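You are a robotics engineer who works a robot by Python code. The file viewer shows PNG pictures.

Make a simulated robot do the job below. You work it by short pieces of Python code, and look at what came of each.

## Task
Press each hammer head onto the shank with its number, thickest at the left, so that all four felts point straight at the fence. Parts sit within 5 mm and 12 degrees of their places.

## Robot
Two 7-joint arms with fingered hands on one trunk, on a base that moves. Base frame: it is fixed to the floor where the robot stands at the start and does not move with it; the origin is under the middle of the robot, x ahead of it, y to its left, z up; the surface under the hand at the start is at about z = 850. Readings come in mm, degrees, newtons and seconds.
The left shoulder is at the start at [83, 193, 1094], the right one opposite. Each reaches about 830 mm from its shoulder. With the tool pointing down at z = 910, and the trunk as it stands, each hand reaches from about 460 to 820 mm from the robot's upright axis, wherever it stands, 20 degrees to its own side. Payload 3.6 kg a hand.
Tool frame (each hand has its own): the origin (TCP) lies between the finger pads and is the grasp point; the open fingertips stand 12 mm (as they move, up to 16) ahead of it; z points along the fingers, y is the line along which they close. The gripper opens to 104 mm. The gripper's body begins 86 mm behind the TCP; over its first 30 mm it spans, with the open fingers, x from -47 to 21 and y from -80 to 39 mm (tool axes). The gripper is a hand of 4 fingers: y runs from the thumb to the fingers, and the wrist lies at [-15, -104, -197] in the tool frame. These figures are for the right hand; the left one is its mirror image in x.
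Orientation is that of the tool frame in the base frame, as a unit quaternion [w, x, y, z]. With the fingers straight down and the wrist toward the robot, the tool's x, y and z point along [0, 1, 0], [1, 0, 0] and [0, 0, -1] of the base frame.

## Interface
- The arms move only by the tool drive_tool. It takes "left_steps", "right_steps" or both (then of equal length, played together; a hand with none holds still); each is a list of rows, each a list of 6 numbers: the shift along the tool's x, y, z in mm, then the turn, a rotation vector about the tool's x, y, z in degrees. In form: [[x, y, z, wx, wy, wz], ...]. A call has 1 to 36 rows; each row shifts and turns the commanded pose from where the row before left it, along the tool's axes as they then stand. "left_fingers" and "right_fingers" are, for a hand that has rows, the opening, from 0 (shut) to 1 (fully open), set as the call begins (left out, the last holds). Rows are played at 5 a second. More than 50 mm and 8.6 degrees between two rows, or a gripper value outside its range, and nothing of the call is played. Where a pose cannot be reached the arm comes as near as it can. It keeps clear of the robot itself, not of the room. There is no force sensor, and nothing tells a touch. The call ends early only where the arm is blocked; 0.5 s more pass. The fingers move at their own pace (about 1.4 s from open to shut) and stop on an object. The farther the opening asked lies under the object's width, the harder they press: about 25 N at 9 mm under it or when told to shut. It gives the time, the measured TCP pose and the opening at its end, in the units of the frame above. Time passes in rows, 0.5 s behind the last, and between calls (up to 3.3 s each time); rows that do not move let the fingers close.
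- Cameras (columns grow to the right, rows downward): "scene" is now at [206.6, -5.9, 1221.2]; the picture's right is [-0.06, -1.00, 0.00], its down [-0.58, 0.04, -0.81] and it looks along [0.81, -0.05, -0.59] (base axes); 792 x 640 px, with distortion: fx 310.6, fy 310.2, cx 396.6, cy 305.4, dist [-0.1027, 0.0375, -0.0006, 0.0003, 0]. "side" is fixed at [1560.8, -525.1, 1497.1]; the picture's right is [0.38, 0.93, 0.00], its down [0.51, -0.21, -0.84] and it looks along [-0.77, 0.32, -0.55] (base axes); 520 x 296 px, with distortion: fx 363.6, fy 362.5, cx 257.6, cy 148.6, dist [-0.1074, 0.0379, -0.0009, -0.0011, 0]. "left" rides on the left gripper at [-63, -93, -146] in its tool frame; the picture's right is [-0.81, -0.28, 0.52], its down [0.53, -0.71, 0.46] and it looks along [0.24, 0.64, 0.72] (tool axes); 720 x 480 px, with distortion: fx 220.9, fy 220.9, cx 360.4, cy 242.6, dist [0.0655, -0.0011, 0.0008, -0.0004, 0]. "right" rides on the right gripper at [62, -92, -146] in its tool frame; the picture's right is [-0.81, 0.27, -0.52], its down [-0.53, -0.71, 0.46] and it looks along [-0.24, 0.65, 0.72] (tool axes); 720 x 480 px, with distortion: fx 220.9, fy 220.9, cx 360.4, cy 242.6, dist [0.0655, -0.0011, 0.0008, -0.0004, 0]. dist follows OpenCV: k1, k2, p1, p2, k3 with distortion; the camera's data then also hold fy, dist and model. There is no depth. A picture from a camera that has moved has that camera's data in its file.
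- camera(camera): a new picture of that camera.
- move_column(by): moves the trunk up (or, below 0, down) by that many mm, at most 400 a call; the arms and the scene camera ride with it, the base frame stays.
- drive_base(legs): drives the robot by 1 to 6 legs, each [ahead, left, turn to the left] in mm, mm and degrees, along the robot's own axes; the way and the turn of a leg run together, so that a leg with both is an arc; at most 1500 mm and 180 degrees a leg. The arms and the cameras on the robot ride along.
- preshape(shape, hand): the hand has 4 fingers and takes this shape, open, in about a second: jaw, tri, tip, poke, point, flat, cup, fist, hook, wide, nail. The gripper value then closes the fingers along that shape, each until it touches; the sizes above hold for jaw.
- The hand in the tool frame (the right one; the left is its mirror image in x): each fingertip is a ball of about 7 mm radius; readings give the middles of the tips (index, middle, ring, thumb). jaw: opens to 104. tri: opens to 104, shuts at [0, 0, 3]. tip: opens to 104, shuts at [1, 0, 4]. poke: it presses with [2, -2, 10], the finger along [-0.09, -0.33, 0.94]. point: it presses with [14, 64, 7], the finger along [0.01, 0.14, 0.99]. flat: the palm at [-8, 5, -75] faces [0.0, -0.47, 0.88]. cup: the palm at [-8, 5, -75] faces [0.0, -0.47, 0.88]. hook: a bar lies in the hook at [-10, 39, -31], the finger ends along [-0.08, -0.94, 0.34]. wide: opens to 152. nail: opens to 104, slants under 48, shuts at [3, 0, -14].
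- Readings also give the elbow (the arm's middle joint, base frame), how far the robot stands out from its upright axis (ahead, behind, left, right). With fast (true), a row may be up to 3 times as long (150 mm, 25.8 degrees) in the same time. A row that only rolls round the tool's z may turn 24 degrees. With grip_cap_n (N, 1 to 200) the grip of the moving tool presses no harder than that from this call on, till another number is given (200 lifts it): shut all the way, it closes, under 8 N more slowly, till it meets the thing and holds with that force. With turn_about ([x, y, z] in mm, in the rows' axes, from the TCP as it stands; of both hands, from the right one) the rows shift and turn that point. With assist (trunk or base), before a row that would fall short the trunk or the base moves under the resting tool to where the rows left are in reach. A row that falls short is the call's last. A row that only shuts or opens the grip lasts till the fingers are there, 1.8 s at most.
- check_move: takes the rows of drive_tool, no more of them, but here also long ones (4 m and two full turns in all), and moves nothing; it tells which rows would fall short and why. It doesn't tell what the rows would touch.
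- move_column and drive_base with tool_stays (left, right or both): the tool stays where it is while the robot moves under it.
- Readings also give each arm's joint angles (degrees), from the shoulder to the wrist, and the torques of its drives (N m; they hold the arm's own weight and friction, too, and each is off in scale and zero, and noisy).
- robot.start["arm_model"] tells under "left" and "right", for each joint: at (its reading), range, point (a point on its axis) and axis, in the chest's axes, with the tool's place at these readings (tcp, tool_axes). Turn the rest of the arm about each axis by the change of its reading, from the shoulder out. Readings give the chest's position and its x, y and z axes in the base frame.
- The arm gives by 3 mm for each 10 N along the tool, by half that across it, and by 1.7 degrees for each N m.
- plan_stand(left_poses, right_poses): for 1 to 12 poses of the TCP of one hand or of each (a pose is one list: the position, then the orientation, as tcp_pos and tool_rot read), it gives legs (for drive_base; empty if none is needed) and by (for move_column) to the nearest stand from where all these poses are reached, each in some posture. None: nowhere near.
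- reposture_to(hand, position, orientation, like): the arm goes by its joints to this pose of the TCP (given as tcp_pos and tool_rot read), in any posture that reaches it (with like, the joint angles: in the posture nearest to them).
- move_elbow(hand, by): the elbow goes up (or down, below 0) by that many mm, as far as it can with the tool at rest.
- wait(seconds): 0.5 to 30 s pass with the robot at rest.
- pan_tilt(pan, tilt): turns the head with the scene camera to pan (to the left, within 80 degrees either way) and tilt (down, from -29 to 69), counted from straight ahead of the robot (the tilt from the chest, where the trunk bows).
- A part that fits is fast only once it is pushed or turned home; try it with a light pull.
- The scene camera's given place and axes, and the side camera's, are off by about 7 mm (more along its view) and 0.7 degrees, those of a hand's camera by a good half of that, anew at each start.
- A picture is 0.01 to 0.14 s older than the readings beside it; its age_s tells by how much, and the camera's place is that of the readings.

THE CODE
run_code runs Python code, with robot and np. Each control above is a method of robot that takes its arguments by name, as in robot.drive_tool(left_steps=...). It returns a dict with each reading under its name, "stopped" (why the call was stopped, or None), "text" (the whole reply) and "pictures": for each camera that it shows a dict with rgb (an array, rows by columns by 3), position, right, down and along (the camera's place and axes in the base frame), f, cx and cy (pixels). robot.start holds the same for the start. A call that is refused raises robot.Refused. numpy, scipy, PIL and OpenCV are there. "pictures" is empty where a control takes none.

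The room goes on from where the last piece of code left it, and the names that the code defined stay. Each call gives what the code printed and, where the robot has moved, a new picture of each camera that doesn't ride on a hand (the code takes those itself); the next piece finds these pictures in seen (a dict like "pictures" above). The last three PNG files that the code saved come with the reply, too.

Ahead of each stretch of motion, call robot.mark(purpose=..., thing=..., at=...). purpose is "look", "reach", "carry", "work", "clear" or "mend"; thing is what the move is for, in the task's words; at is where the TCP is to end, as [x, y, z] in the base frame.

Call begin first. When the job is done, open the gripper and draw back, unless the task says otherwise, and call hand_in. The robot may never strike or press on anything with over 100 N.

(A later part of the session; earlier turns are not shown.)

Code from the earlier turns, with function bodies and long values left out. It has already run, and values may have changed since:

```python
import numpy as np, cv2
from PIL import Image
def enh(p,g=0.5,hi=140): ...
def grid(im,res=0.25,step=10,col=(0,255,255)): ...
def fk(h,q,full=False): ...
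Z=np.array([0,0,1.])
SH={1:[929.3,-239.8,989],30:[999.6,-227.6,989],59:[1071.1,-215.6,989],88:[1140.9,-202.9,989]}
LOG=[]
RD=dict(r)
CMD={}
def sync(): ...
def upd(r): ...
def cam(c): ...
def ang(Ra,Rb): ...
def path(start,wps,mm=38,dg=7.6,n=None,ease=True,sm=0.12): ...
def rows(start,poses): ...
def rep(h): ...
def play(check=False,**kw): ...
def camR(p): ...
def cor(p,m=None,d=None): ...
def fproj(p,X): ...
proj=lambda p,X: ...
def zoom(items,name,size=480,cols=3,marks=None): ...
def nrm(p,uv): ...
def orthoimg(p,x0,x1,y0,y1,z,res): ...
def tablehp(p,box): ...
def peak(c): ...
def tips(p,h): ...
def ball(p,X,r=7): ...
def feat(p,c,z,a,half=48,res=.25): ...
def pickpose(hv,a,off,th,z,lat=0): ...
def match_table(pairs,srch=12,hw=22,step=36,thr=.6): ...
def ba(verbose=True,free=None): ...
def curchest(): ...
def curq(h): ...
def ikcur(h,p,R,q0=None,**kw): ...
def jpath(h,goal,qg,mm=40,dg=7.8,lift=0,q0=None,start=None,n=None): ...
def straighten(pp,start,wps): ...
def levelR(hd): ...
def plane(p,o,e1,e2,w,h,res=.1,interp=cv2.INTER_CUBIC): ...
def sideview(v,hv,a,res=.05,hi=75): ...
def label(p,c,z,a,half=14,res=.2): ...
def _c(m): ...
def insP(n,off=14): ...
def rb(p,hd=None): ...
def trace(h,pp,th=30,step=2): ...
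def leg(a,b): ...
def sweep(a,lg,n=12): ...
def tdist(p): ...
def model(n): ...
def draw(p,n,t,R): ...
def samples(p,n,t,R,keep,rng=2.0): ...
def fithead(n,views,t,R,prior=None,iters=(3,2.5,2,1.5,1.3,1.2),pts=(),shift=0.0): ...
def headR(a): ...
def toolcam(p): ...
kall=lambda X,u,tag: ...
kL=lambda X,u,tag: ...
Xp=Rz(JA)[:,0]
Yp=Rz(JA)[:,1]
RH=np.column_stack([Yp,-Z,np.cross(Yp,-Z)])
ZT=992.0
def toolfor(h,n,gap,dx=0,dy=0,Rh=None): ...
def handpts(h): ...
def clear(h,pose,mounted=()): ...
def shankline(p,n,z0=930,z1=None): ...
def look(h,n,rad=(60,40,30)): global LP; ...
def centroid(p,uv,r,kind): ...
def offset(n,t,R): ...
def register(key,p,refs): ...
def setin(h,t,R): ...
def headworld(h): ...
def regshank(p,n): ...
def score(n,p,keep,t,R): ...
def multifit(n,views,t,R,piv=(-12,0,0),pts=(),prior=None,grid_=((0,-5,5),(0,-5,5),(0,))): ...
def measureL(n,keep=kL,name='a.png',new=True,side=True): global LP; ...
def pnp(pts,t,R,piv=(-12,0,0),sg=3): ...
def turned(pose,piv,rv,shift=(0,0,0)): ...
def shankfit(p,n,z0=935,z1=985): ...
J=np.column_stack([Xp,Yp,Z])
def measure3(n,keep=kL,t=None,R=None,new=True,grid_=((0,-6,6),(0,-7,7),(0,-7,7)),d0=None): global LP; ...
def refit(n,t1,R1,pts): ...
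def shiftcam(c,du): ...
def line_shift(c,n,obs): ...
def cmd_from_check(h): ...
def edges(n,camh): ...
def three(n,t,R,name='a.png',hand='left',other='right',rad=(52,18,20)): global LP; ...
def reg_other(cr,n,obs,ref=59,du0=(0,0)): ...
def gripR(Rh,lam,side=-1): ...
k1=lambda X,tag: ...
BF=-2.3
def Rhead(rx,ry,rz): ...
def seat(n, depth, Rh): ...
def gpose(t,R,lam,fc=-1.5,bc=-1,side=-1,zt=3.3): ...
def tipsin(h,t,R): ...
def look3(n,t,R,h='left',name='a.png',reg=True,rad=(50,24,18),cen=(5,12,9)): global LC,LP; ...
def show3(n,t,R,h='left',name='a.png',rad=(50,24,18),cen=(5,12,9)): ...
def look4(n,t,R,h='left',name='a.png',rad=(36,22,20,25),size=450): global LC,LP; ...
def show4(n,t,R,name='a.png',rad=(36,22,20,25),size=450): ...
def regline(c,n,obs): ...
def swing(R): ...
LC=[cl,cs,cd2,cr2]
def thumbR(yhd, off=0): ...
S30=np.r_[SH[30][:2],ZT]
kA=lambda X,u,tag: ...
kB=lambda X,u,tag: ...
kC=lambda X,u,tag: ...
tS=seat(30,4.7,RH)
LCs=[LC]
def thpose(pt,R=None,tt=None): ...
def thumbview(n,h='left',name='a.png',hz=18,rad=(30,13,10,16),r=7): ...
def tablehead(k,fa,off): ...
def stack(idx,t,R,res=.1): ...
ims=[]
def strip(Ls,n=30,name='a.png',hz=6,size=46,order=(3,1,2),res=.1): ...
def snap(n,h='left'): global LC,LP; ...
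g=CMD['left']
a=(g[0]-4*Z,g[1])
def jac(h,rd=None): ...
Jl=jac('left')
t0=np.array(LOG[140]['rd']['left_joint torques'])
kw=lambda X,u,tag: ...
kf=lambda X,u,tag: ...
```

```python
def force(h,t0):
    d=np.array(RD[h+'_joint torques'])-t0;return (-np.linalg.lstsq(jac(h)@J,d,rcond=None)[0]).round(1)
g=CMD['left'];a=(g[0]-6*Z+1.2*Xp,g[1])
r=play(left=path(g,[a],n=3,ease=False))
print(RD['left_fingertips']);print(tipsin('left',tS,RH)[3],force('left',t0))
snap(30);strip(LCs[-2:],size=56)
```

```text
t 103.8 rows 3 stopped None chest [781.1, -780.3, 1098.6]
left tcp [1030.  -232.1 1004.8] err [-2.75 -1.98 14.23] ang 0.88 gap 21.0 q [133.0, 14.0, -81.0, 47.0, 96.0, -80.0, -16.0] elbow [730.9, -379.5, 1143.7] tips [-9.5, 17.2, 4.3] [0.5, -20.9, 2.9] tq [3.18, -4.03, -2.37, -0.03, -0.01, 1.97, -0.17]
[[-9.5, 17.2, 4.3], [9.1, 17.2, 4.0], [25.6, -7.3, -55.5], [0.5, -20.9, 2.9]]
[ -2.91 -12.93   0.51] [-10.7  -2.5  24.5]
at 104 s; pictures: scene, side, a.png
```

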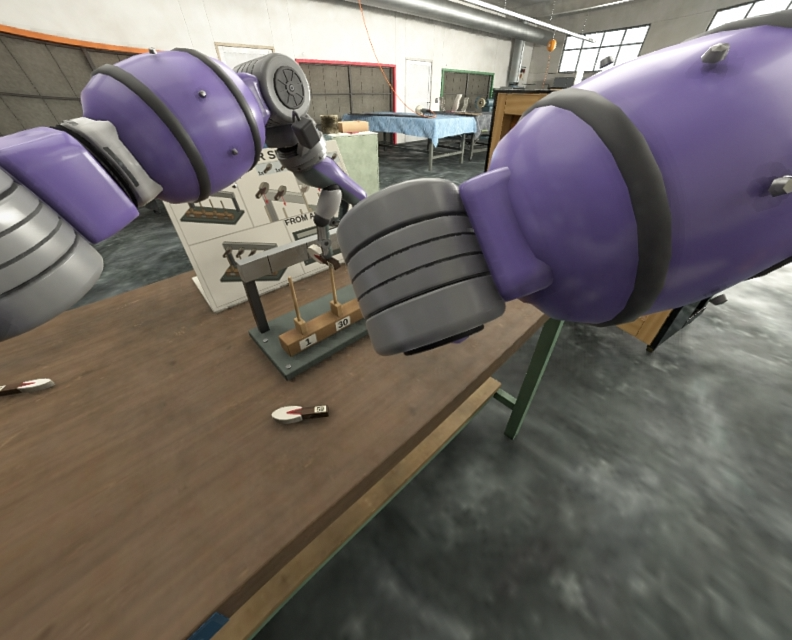

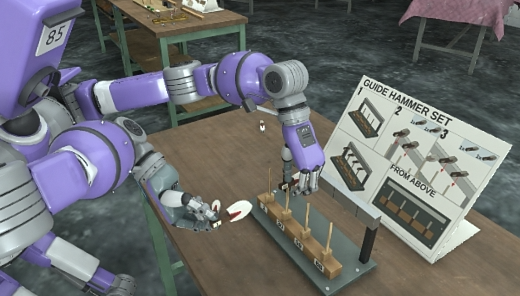

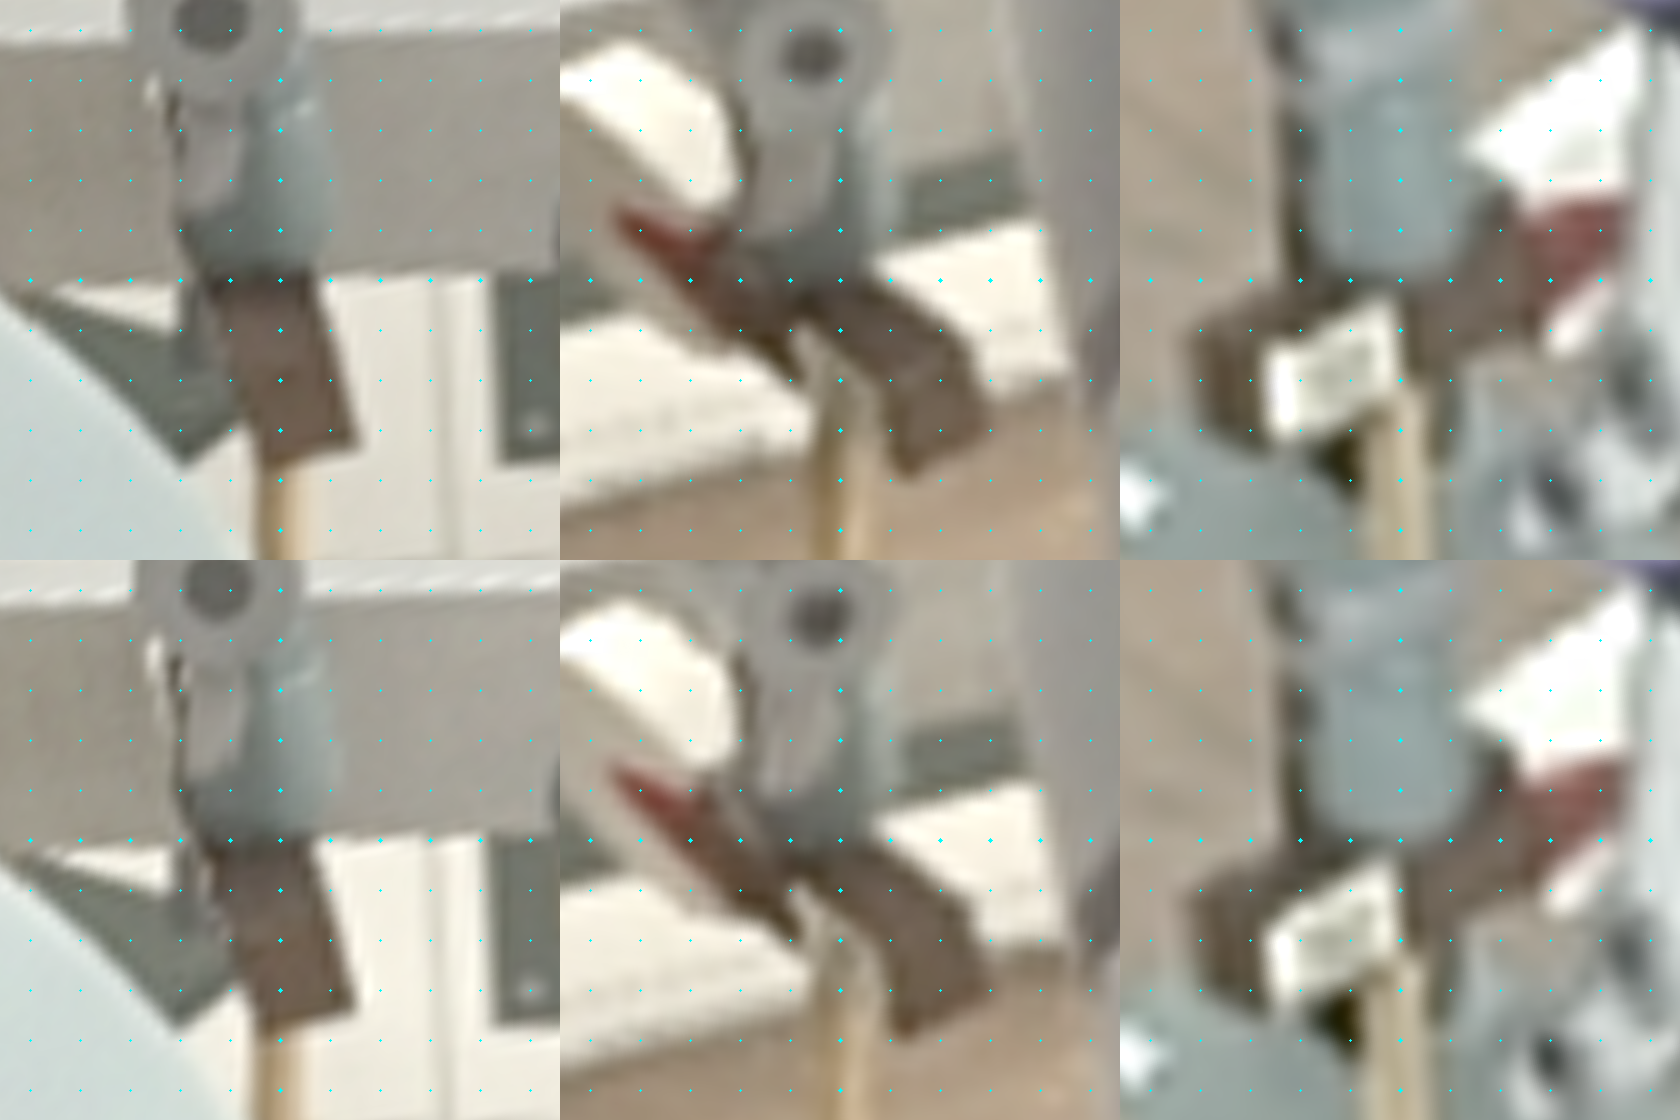

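```python
g=CMD['left'];a=(g[0]+11.8*Z-1.2*Xp,g[1])
r=play(left=path(g,[a],n=5,ease=False))
print(RD['left_fingertips']);print(tipsin('left',tS,RH)[3],force('left',t0))
snap(30);strip(LCs[-2:],size=56)
```

```text
t 105.3 rows 5 stopped None chest [783.7, -777.6, 1097.8]
left tcp [1033.4 -230.3 1003.7] err [1.83 0.04 1.33] ang 0.23 gap 21.0 q [133.0, 15.0, -80.0, 48.0, 96.0, -80.0, -16.0] elbow [728.6, -374.3, 1140.2] tips [-9.5, 17.2, 4.3] [-0.5, -14.1, 1.9] tq [16.44, 0.05, 2.3, -0.74, 0.11, -0.47, -0.25]
[[-9.5, 17.2, 4.3], [9.1, 17.2, 4.0], [25.6, -7.3, -55.5], [-0.5, -14.1, 1.9]]
[ -2.68 -11.2  -10.01] [5.  0.4 0.3]
at 105 s; pictures: scene, side, a.png
```

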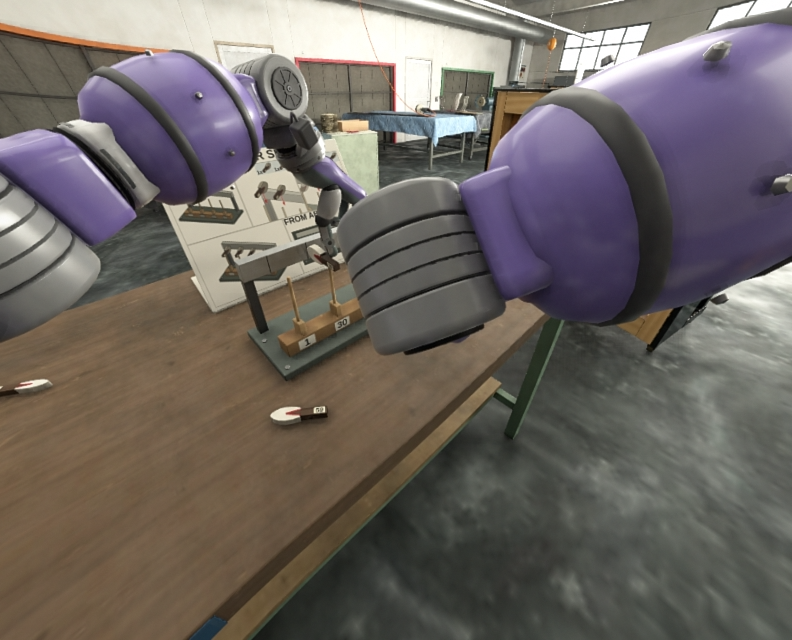

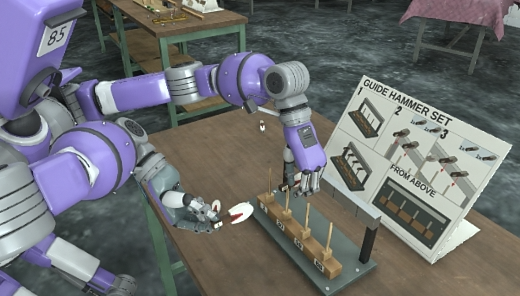

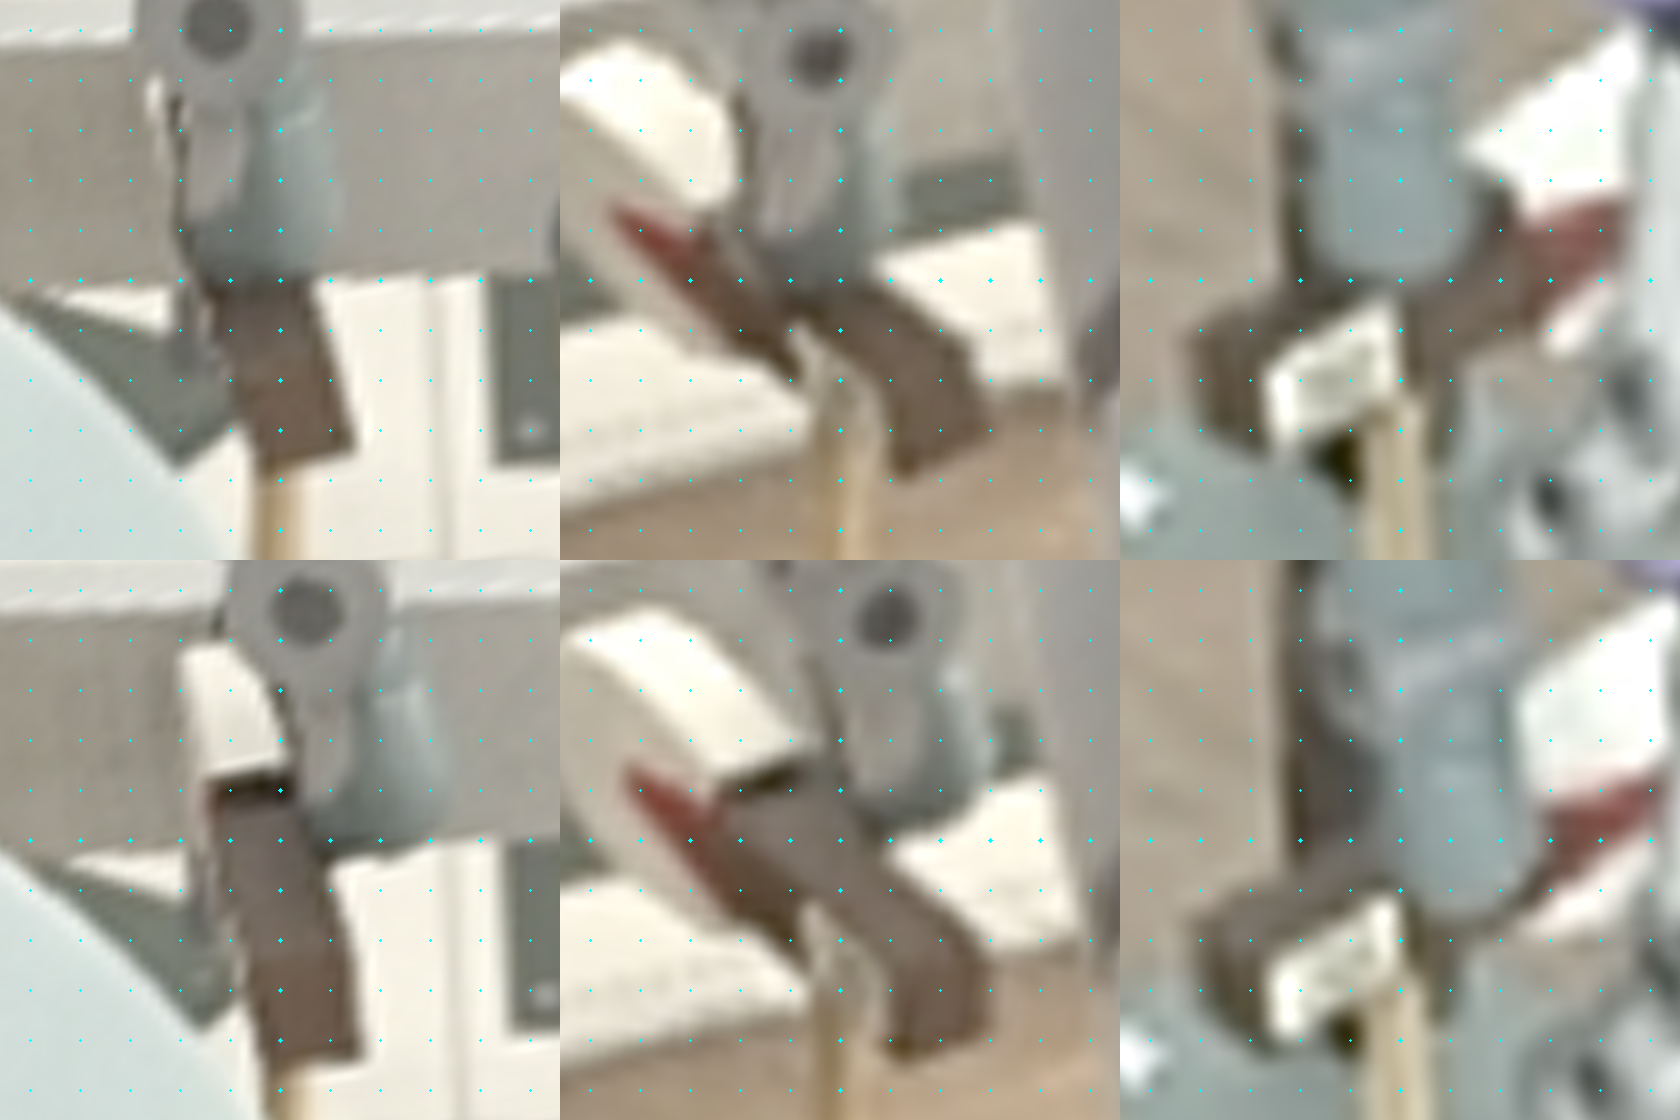

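```python
kw2=lambda X,u,tag: tag in('wood','woodfar') and (X[0]<-10 or X[2]>0)
kf2=lambda X,u,tag: (tag in('wood','woodfar') and (X[0]<-10 or X[2]>0)) or (tag in('felt','vee') and X[2]>0)
L=LC;R0=Rhead(3,-7,0)
t_,R_=fithead(30,[(L[3],kw2),(L[0],kw2),(L[1],kf2),(L[2],kw)],seat(30,7,R0),R0,iters=(2.5,2,1.5,1.2),shift=.8,prior=lambda t,R:((t+R@[BF,6,0]-S30)@J)[:2]/.5)
offset(30,t_,R_);show4(30,t_,R_)
```

```text
fit n [37, 72, 69, 19] rms 0.56 sd [0.18 0.45 0.49 0.79 0.51 0.37] shift [-0.   -0.    0.36  0.78 -0.51 -0.1   0.11 -0.14]
mouth dX 0.27 dY 2.32 gap -6.82 | rot about X 5.0 Y -8.8 Z 1.4
at 105 s; pictures: a.png
```

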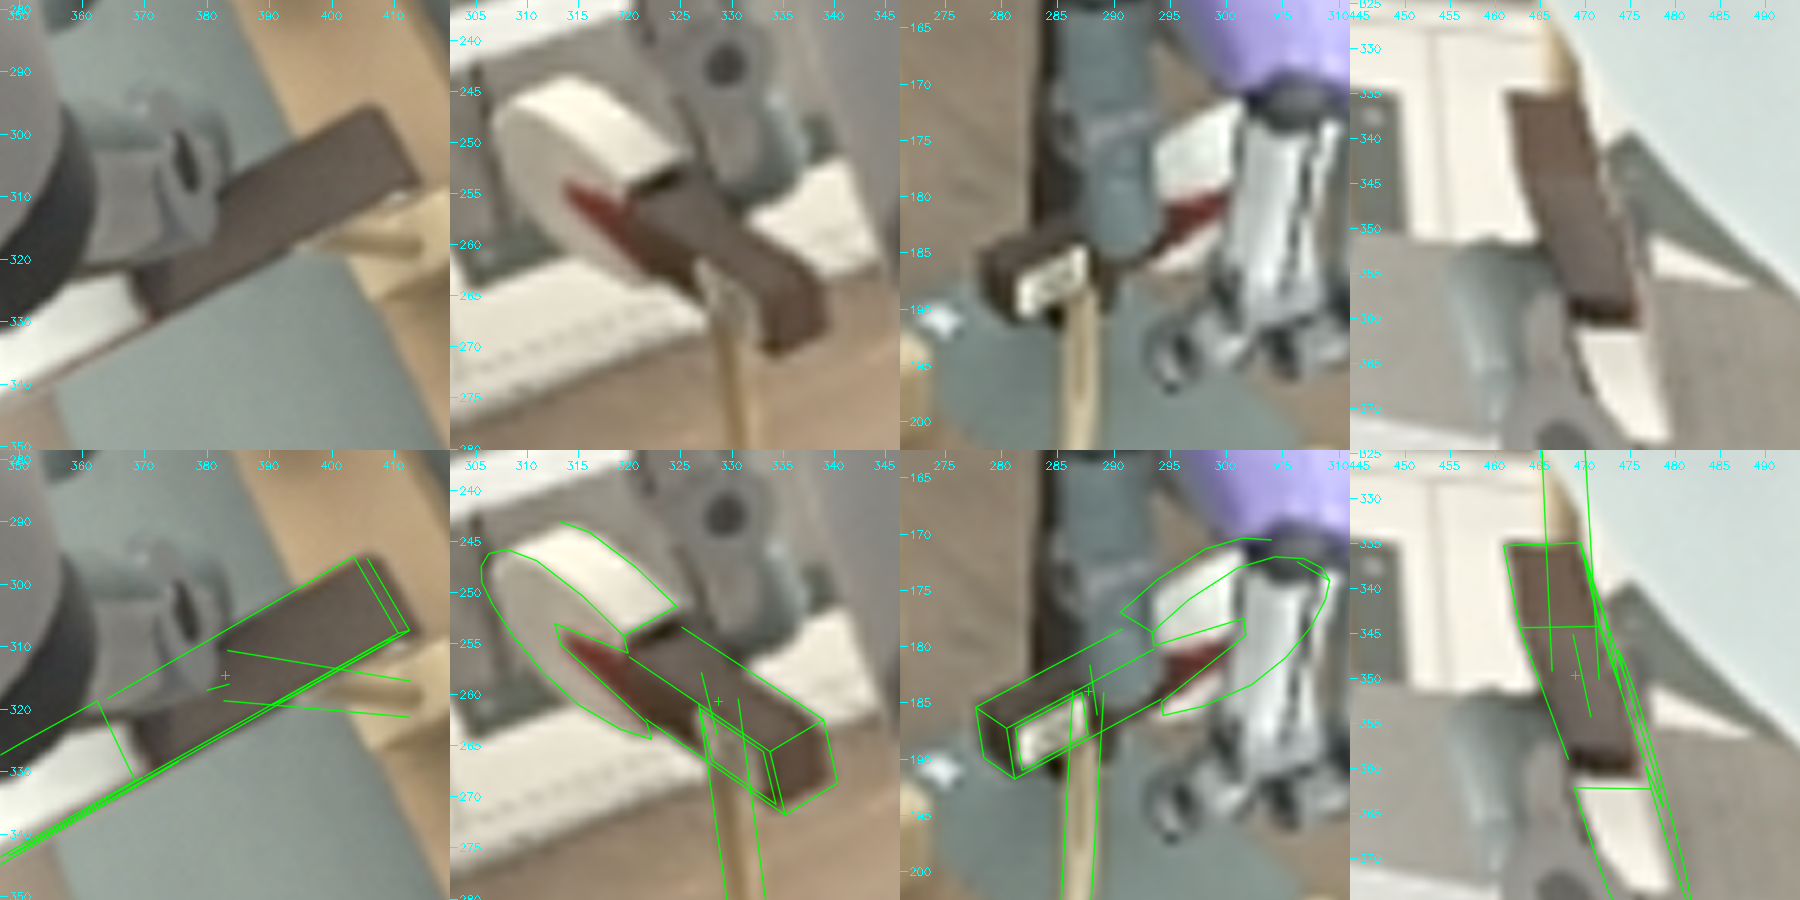

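```python
g=CMD['left'];a=(g[0]+5*Z+.5*Xp,g[1]);b=(g[0]+6*Z-3.2*Xp,g[1])
robot.mark(purpose='reach',thing='hammer head 30',at=[float(x) for x in b[0]])
r=play(left=[a,b])
print(RD['left_fingertips']);print(tipsin('left',tS,RH)[3],force('left',t0))
snap(30);strip(LCs[-2:],size=56)
L=LC
t_,R_=fithead(30,[(L[3],kw),(L[0],kw),(L[1],kf),(L[2],kw)],t_,R_,iters=(2.5,2,1.5,1.2),shift=.8,prior=lambda t,R:((t+R@[BF,6,0]-S30)@J)[:2]/.5)
offset(30,t_,R_);show4(30,t_,R_,'b.png')
```

```text
t 106.2 rows 2 stopped None chest [783.9, -779.1, 1095.3]
left tcp [1028.1 -230.3 1009.2] err [-0.33  0.63  0.83] ang 0.23 gap 22.2 q [135.0, 15.0, -83.0, 48.0, 98.0, -80.0, -16.0] elbow [728.4, -376.1, 1149.4] tips [-9.5, 17.2, 4.3] [-0.1, -20.1, 2.7] tq [16.68, -1.24, 2.9, -0.71, 0.32, 0.69, -0.11]
[[-9.5, 17.2, 4.3], [9.1, 17.2, 4.0], [25.6, -7.3, -55.5], [-0.1, -20.1, 2.7]]
[ -1.3  -17.05   1.24] [-0.3 -0.6  0.4]
 fit n [30, 42, 56, 18] rms 0.51 sd [0.24 0.41 0.48 0.97 0.68 0.59] shift [-0.    0.    1.23  1.18 -0.64 -0.08  0.07 -0.1 ]
mouth dX 0.45 dY 2.21 gap -7.18 | rot about X 4.0 Y -6.5 Z 0.4
at 106 s; pictures: scene, side, a.png, b.png
```

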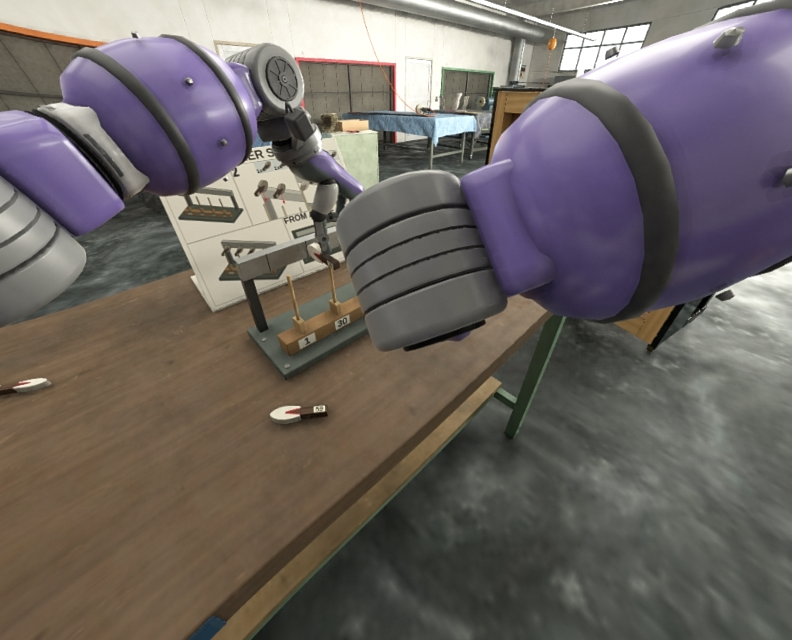

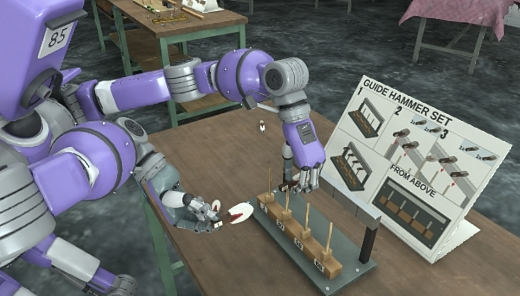

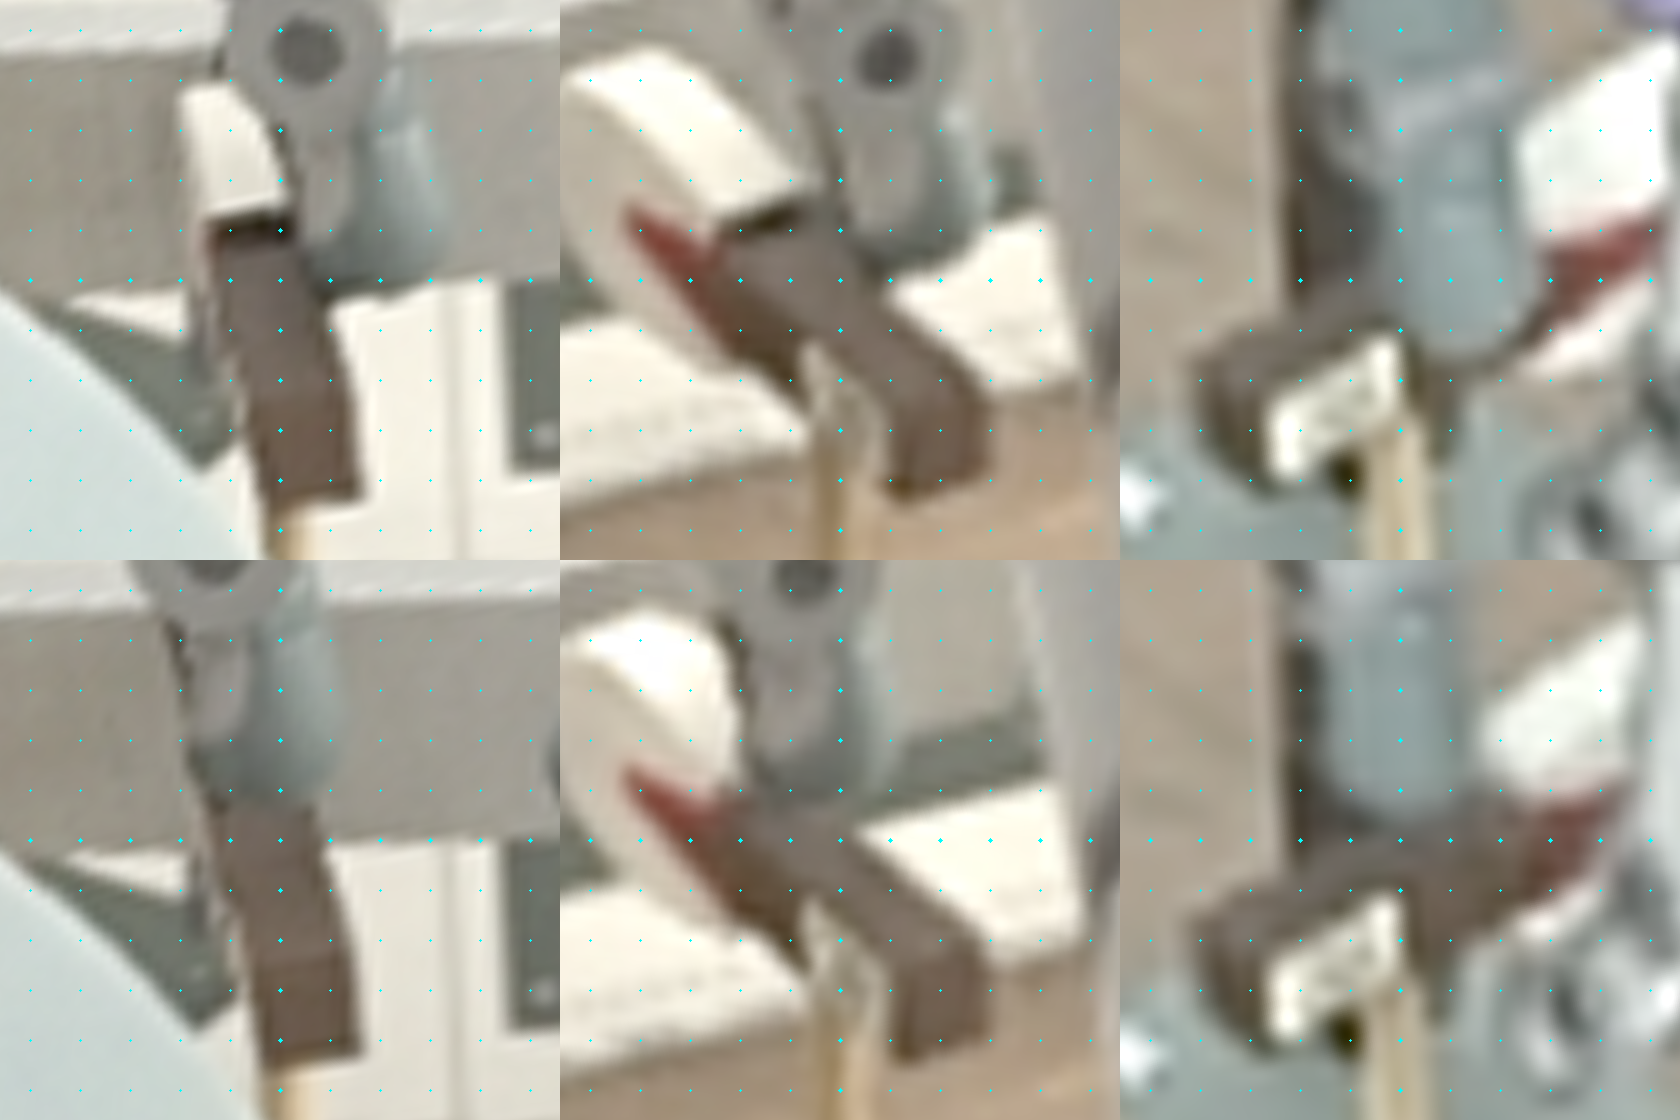

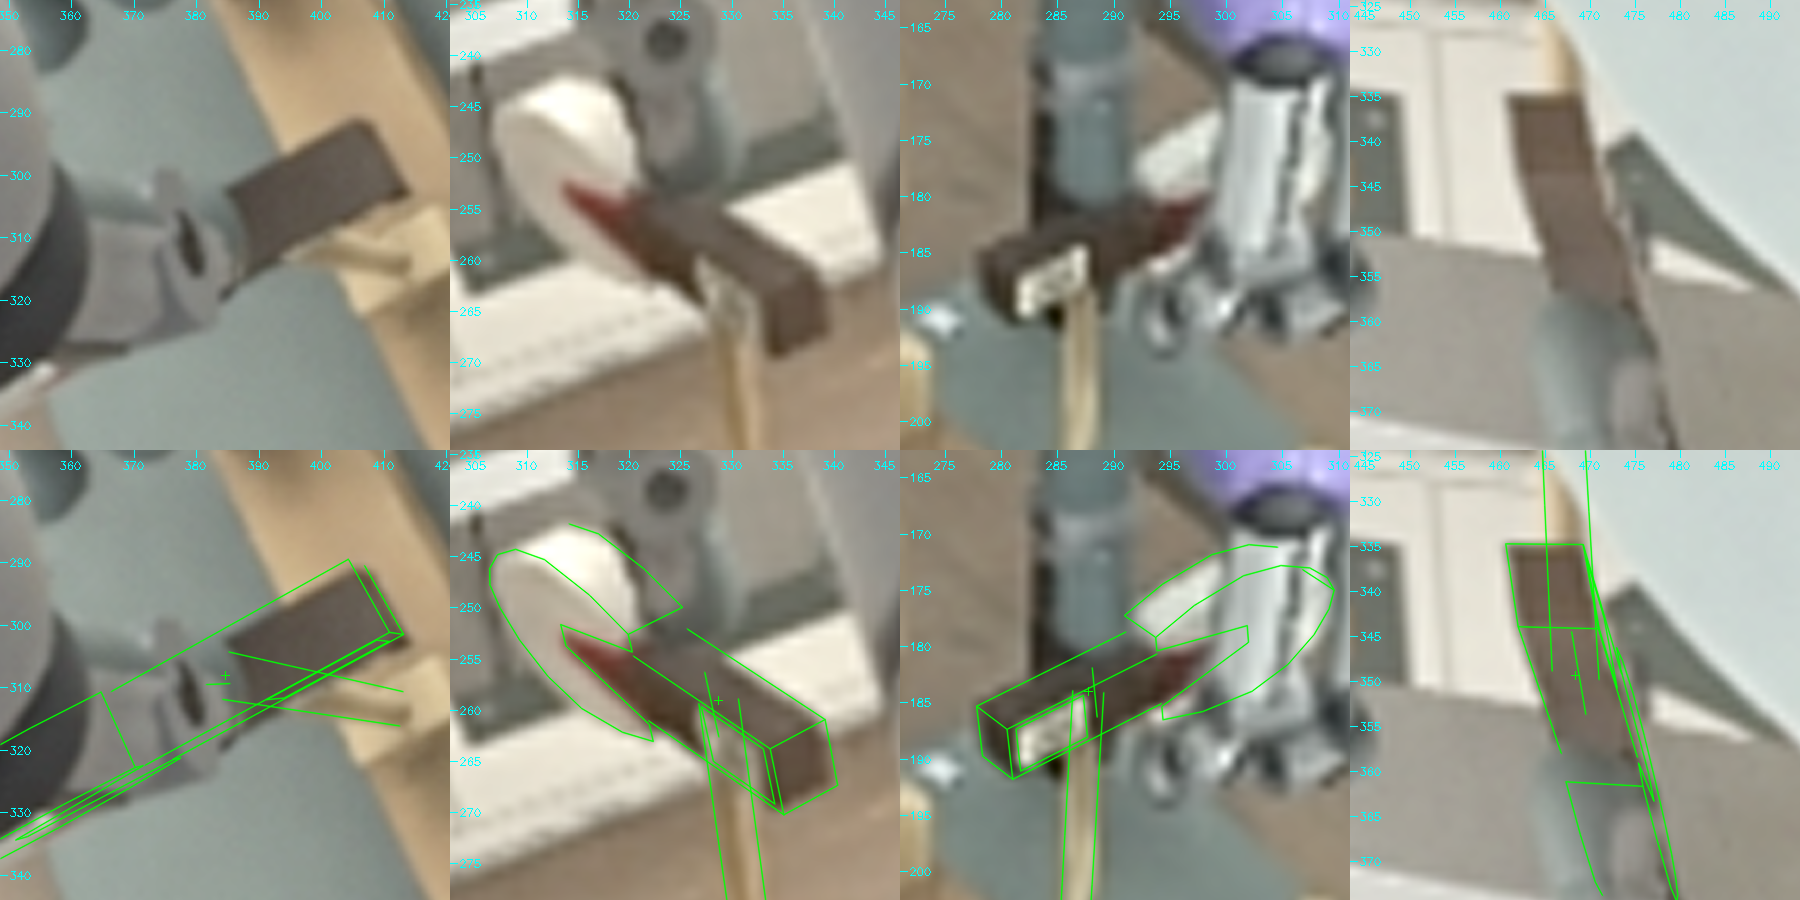

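```python
g=CMD['left'];a=(g[0]-4*Z+.9*Xp+.3*Yp,g[1]);b=(a[0]-2.5*Z,g[1]);c=(b[0]-11*Z+.6*Xp+.8*Yp,g[1])
robot.mark(purpose='work',thing='hammer head 30',at=[float(x) for x in c[0]])
r=play(left=[a,b]+path(b,[c],n=5,ease=False))
print(RD['left_fingertips']);print(tipsin('left',tS,RH)[3],force('left',t0))
snap(30);strip(LCs[-2:],size=56)
L=LC
t_,R_=fithead(30,[(L[3],kw),(L[0],kw),(L[1],kf),(L[2],kw)],t_,R_,iters=(2.5,2,1.5,1.2),shift=.8,prior=lambda t,R:((t+R@[BF,6,0]-S30)@J)[:2]/.5)
offset(30,t_,R_);show4(30,t_,R_,'b.png')
```

```text
t 107.9 rows 7 stopped None chest [783.9, -778.7, 1094.9]
left tcp [1029.8 -230.5 1002. ] err [ 0.1  -0.93 11.13] ang 0.25 gap 23.0 q [134.0, 15.0, -83.0, 48.0, 98.0, -79.0, -16.0] elbow [728.8, -377.7, 1146.1] tips [-9.5, 17.2, 4.3] [0.4, -20.5, 3.4] tq [6.69, -1.81, -1.31, -0.06, -0.1, -0.23, -0.21]
[[-9.5, 17.2, 4.3], [9.1, 17.2, 4.0], [25.6, -7.3, -55.5], [0.4, -20.5, 3.4]]
[-1.36 -9.3   0.13] [-0.3  0.3 17.1]
 fit n [32, 15, 49, 19] rms 0.56 sd [0.27 0.4  0.44 0.98 1.07 0.7 ] shift [ 0.   -0.    0.38 -0.24 -0.66  0.06  0.21 -0.05]
mouth dX -0.65 dY 2.43 gap -5.96 | rot about X 8.4 Y -14.4 Z 3.4
at 108 s; pictures: scene, side, a.png, b.png
```

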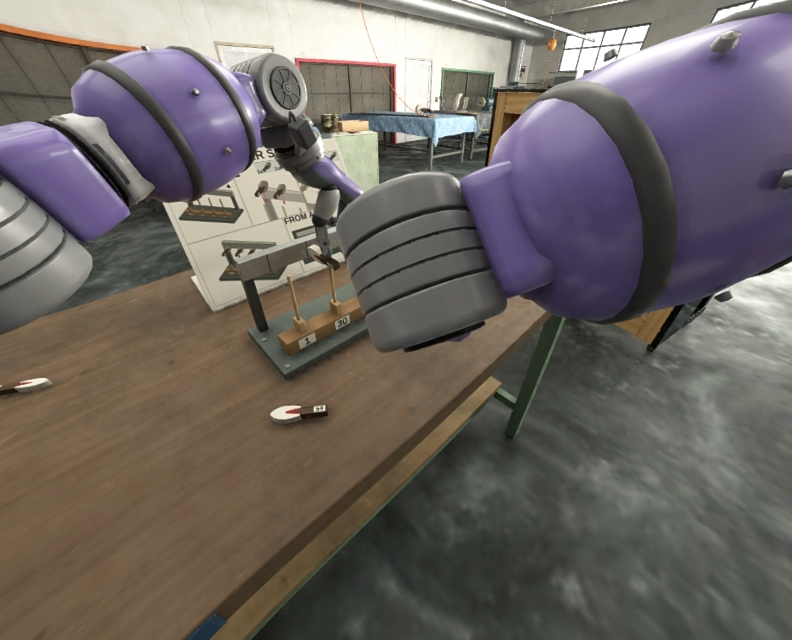

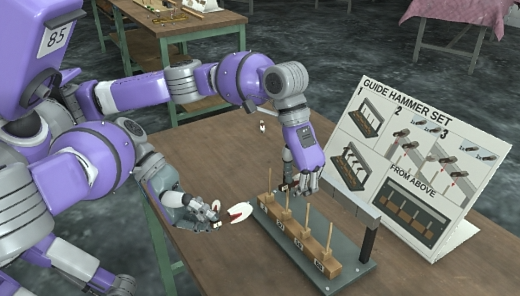

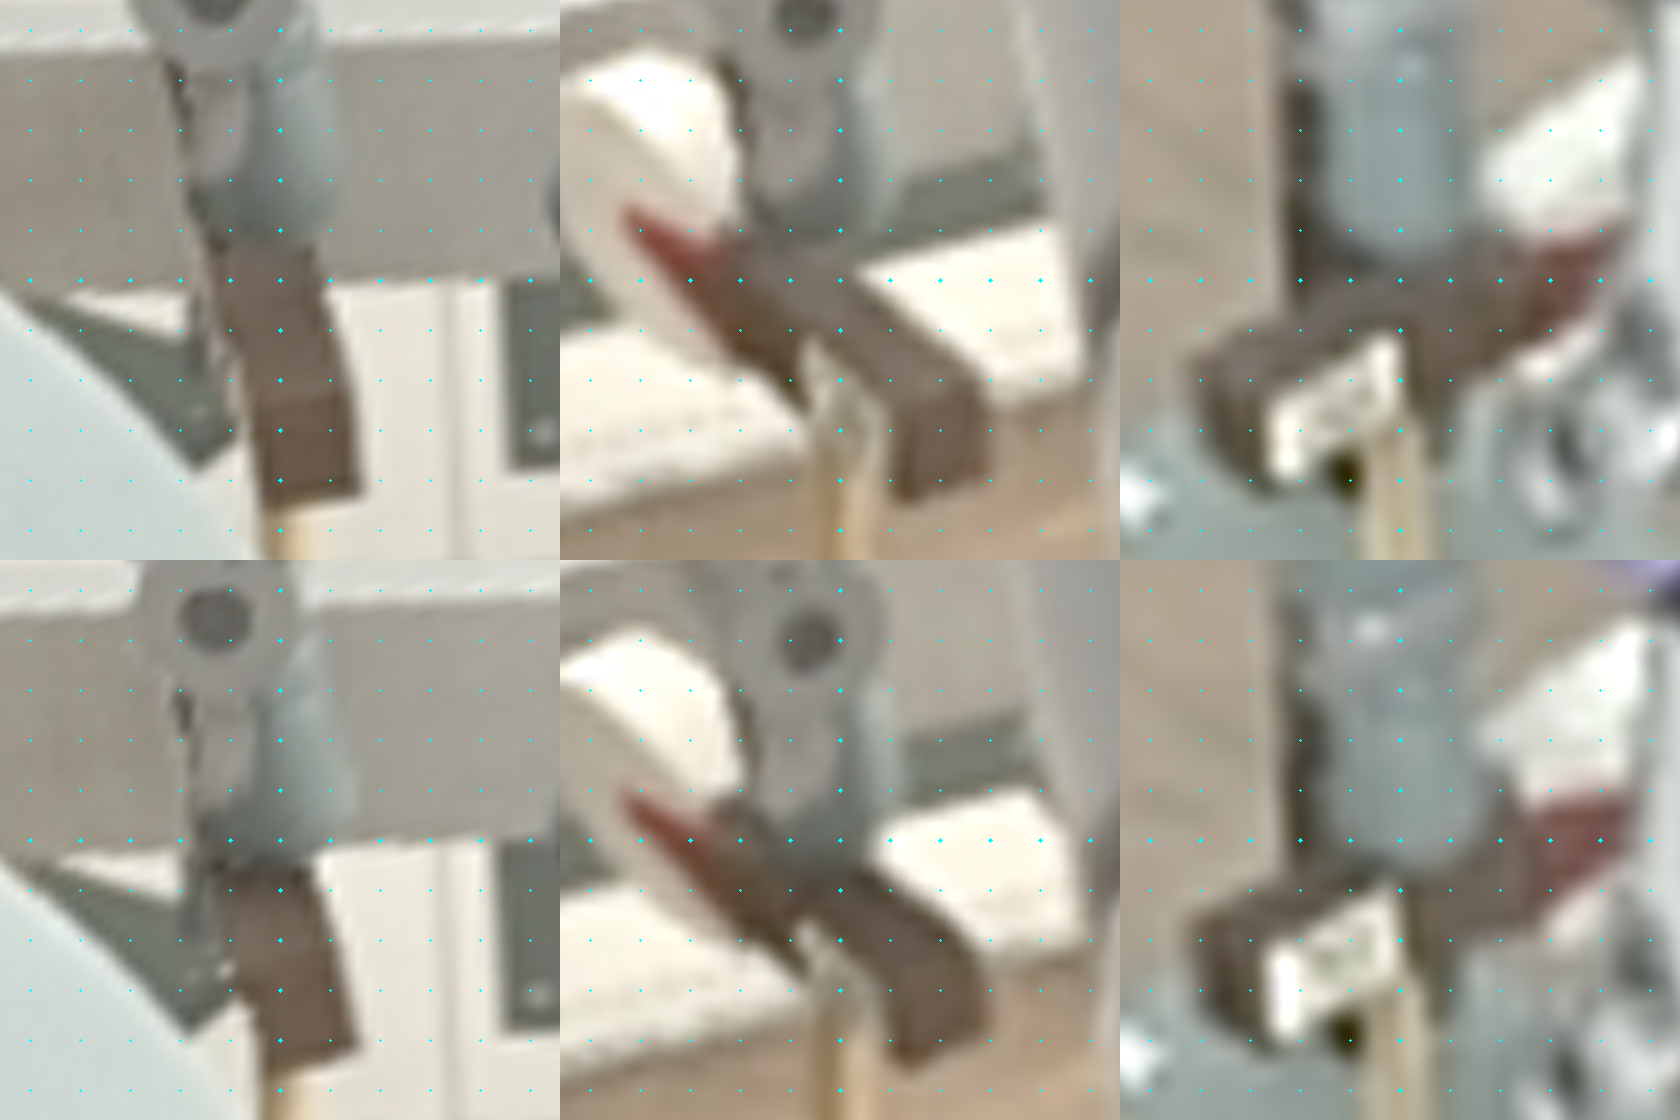

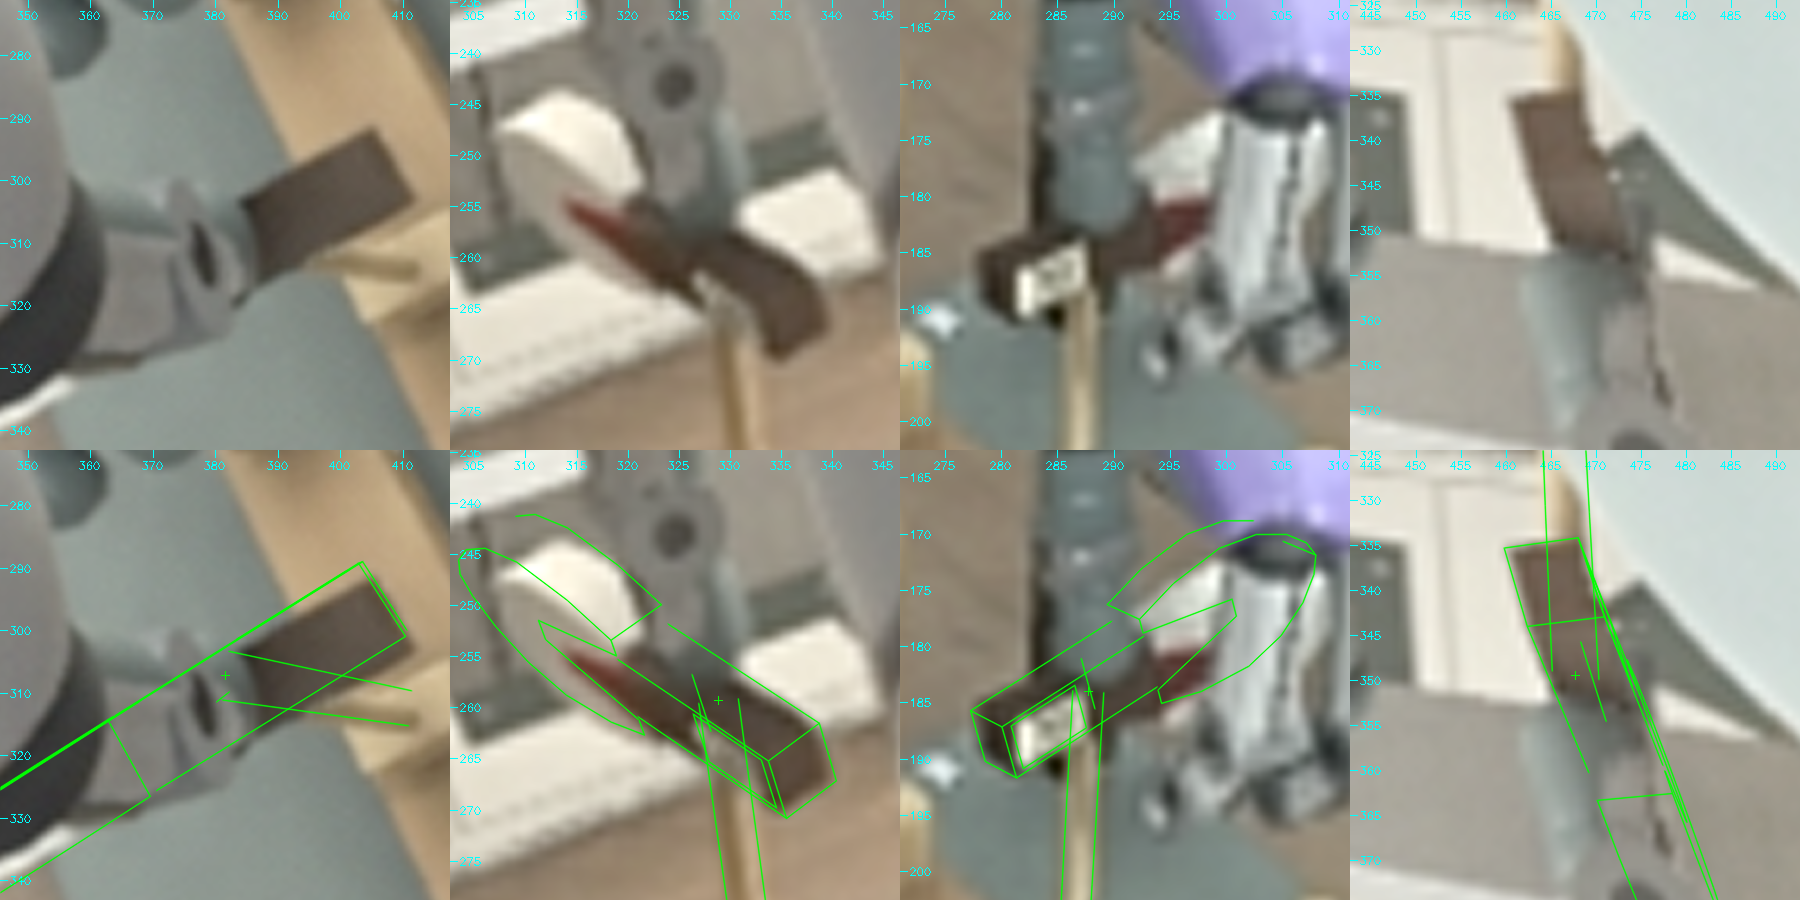

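```python
g=CMD['left'];piv=S30-5*Z-10*Z
g2=turned(g,piv,12*Yp)
pp=path(g,[g2],mm=3,dg=2.6)
print(ikcur('left',g2[0]+10*Z,g2[1])[:2]);txt=robot.check_move(left_steps=rows(g,pp))['text'];print(txt)
if 'every row' in txt:
    r=play(left=pp)
    print(RD['left_fingertips']);print(tipsin('left',tS,RH)[3],force('left',t0))
    snap(30);strip(LCs[-2:],size=56)
    L=LC
    t_,R_=fithead(30,[(L[3],kw),(L[1],kf),(L[2],kw)],seat(30,8,Rhead(0,-3,0)),Rhead(0,-3,0),iters=(2.5,2,1.5,1.2),shift=.8,prior=lambda t,R:((t+R@[BF,6,0]-S30)@J)[:2]/.5)
    offset(30,t_,R_);show4(30,t_,R_,'b.png')
```

```text
(array([133.16,  -3.14, -66.72,  17.18,  77.68, -93.22, -29.  ]), np.float64(6.911240324809008))
every row is in reach
left fingertips at the last pose, as now bent (base frame): [[1047.0, -235.0, 976.0], [1044.0, -217.0, 976.0], [1042.0, -201.0, 1041.0], [1012.0, -232.0, 992.0]]
t 109.7 rows 6 stopped None chest [784.1, -778.5, 1094.8]
left tcp [1027.8 -232.5  995.9] err [-4.29 -3.38  9.64] ang 0.53 gap 20.3 q [136.0, -4.0, -86.0, 13.0, 97.0, -90.0, -31.0] elbow [819.3, -431.0, 1155.3] tips [-9.5, 17.2, 4.3] [2.0, -18.1, 3.1] tq [5.52, -0.76, -1.59, -0.16, 0.3, -0.34, -0.04]
[[-9.5, 17.2, 4.3], [9.1, 17.2, 4.0], [25.6, -7.3, -55.5], [2.0, -18.1, 3.1]]
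[-1.37 -6.73 -0.41] [ 4.6  0.4 19.7]
 fit n [29, 48, 18] rms 0.46 sd [0.28 0.46 0.55 1.19 0.98 0.75] shift [-0.   -0.   -0.41 -0.2   0.1  -0.18]
mouth dX 0.71 dY 2.39 gap -9.75 | rot about X 0.8 Y -10.9 Z 0.5
at 110 s; pictures: scene, side, a.png, b.png
```

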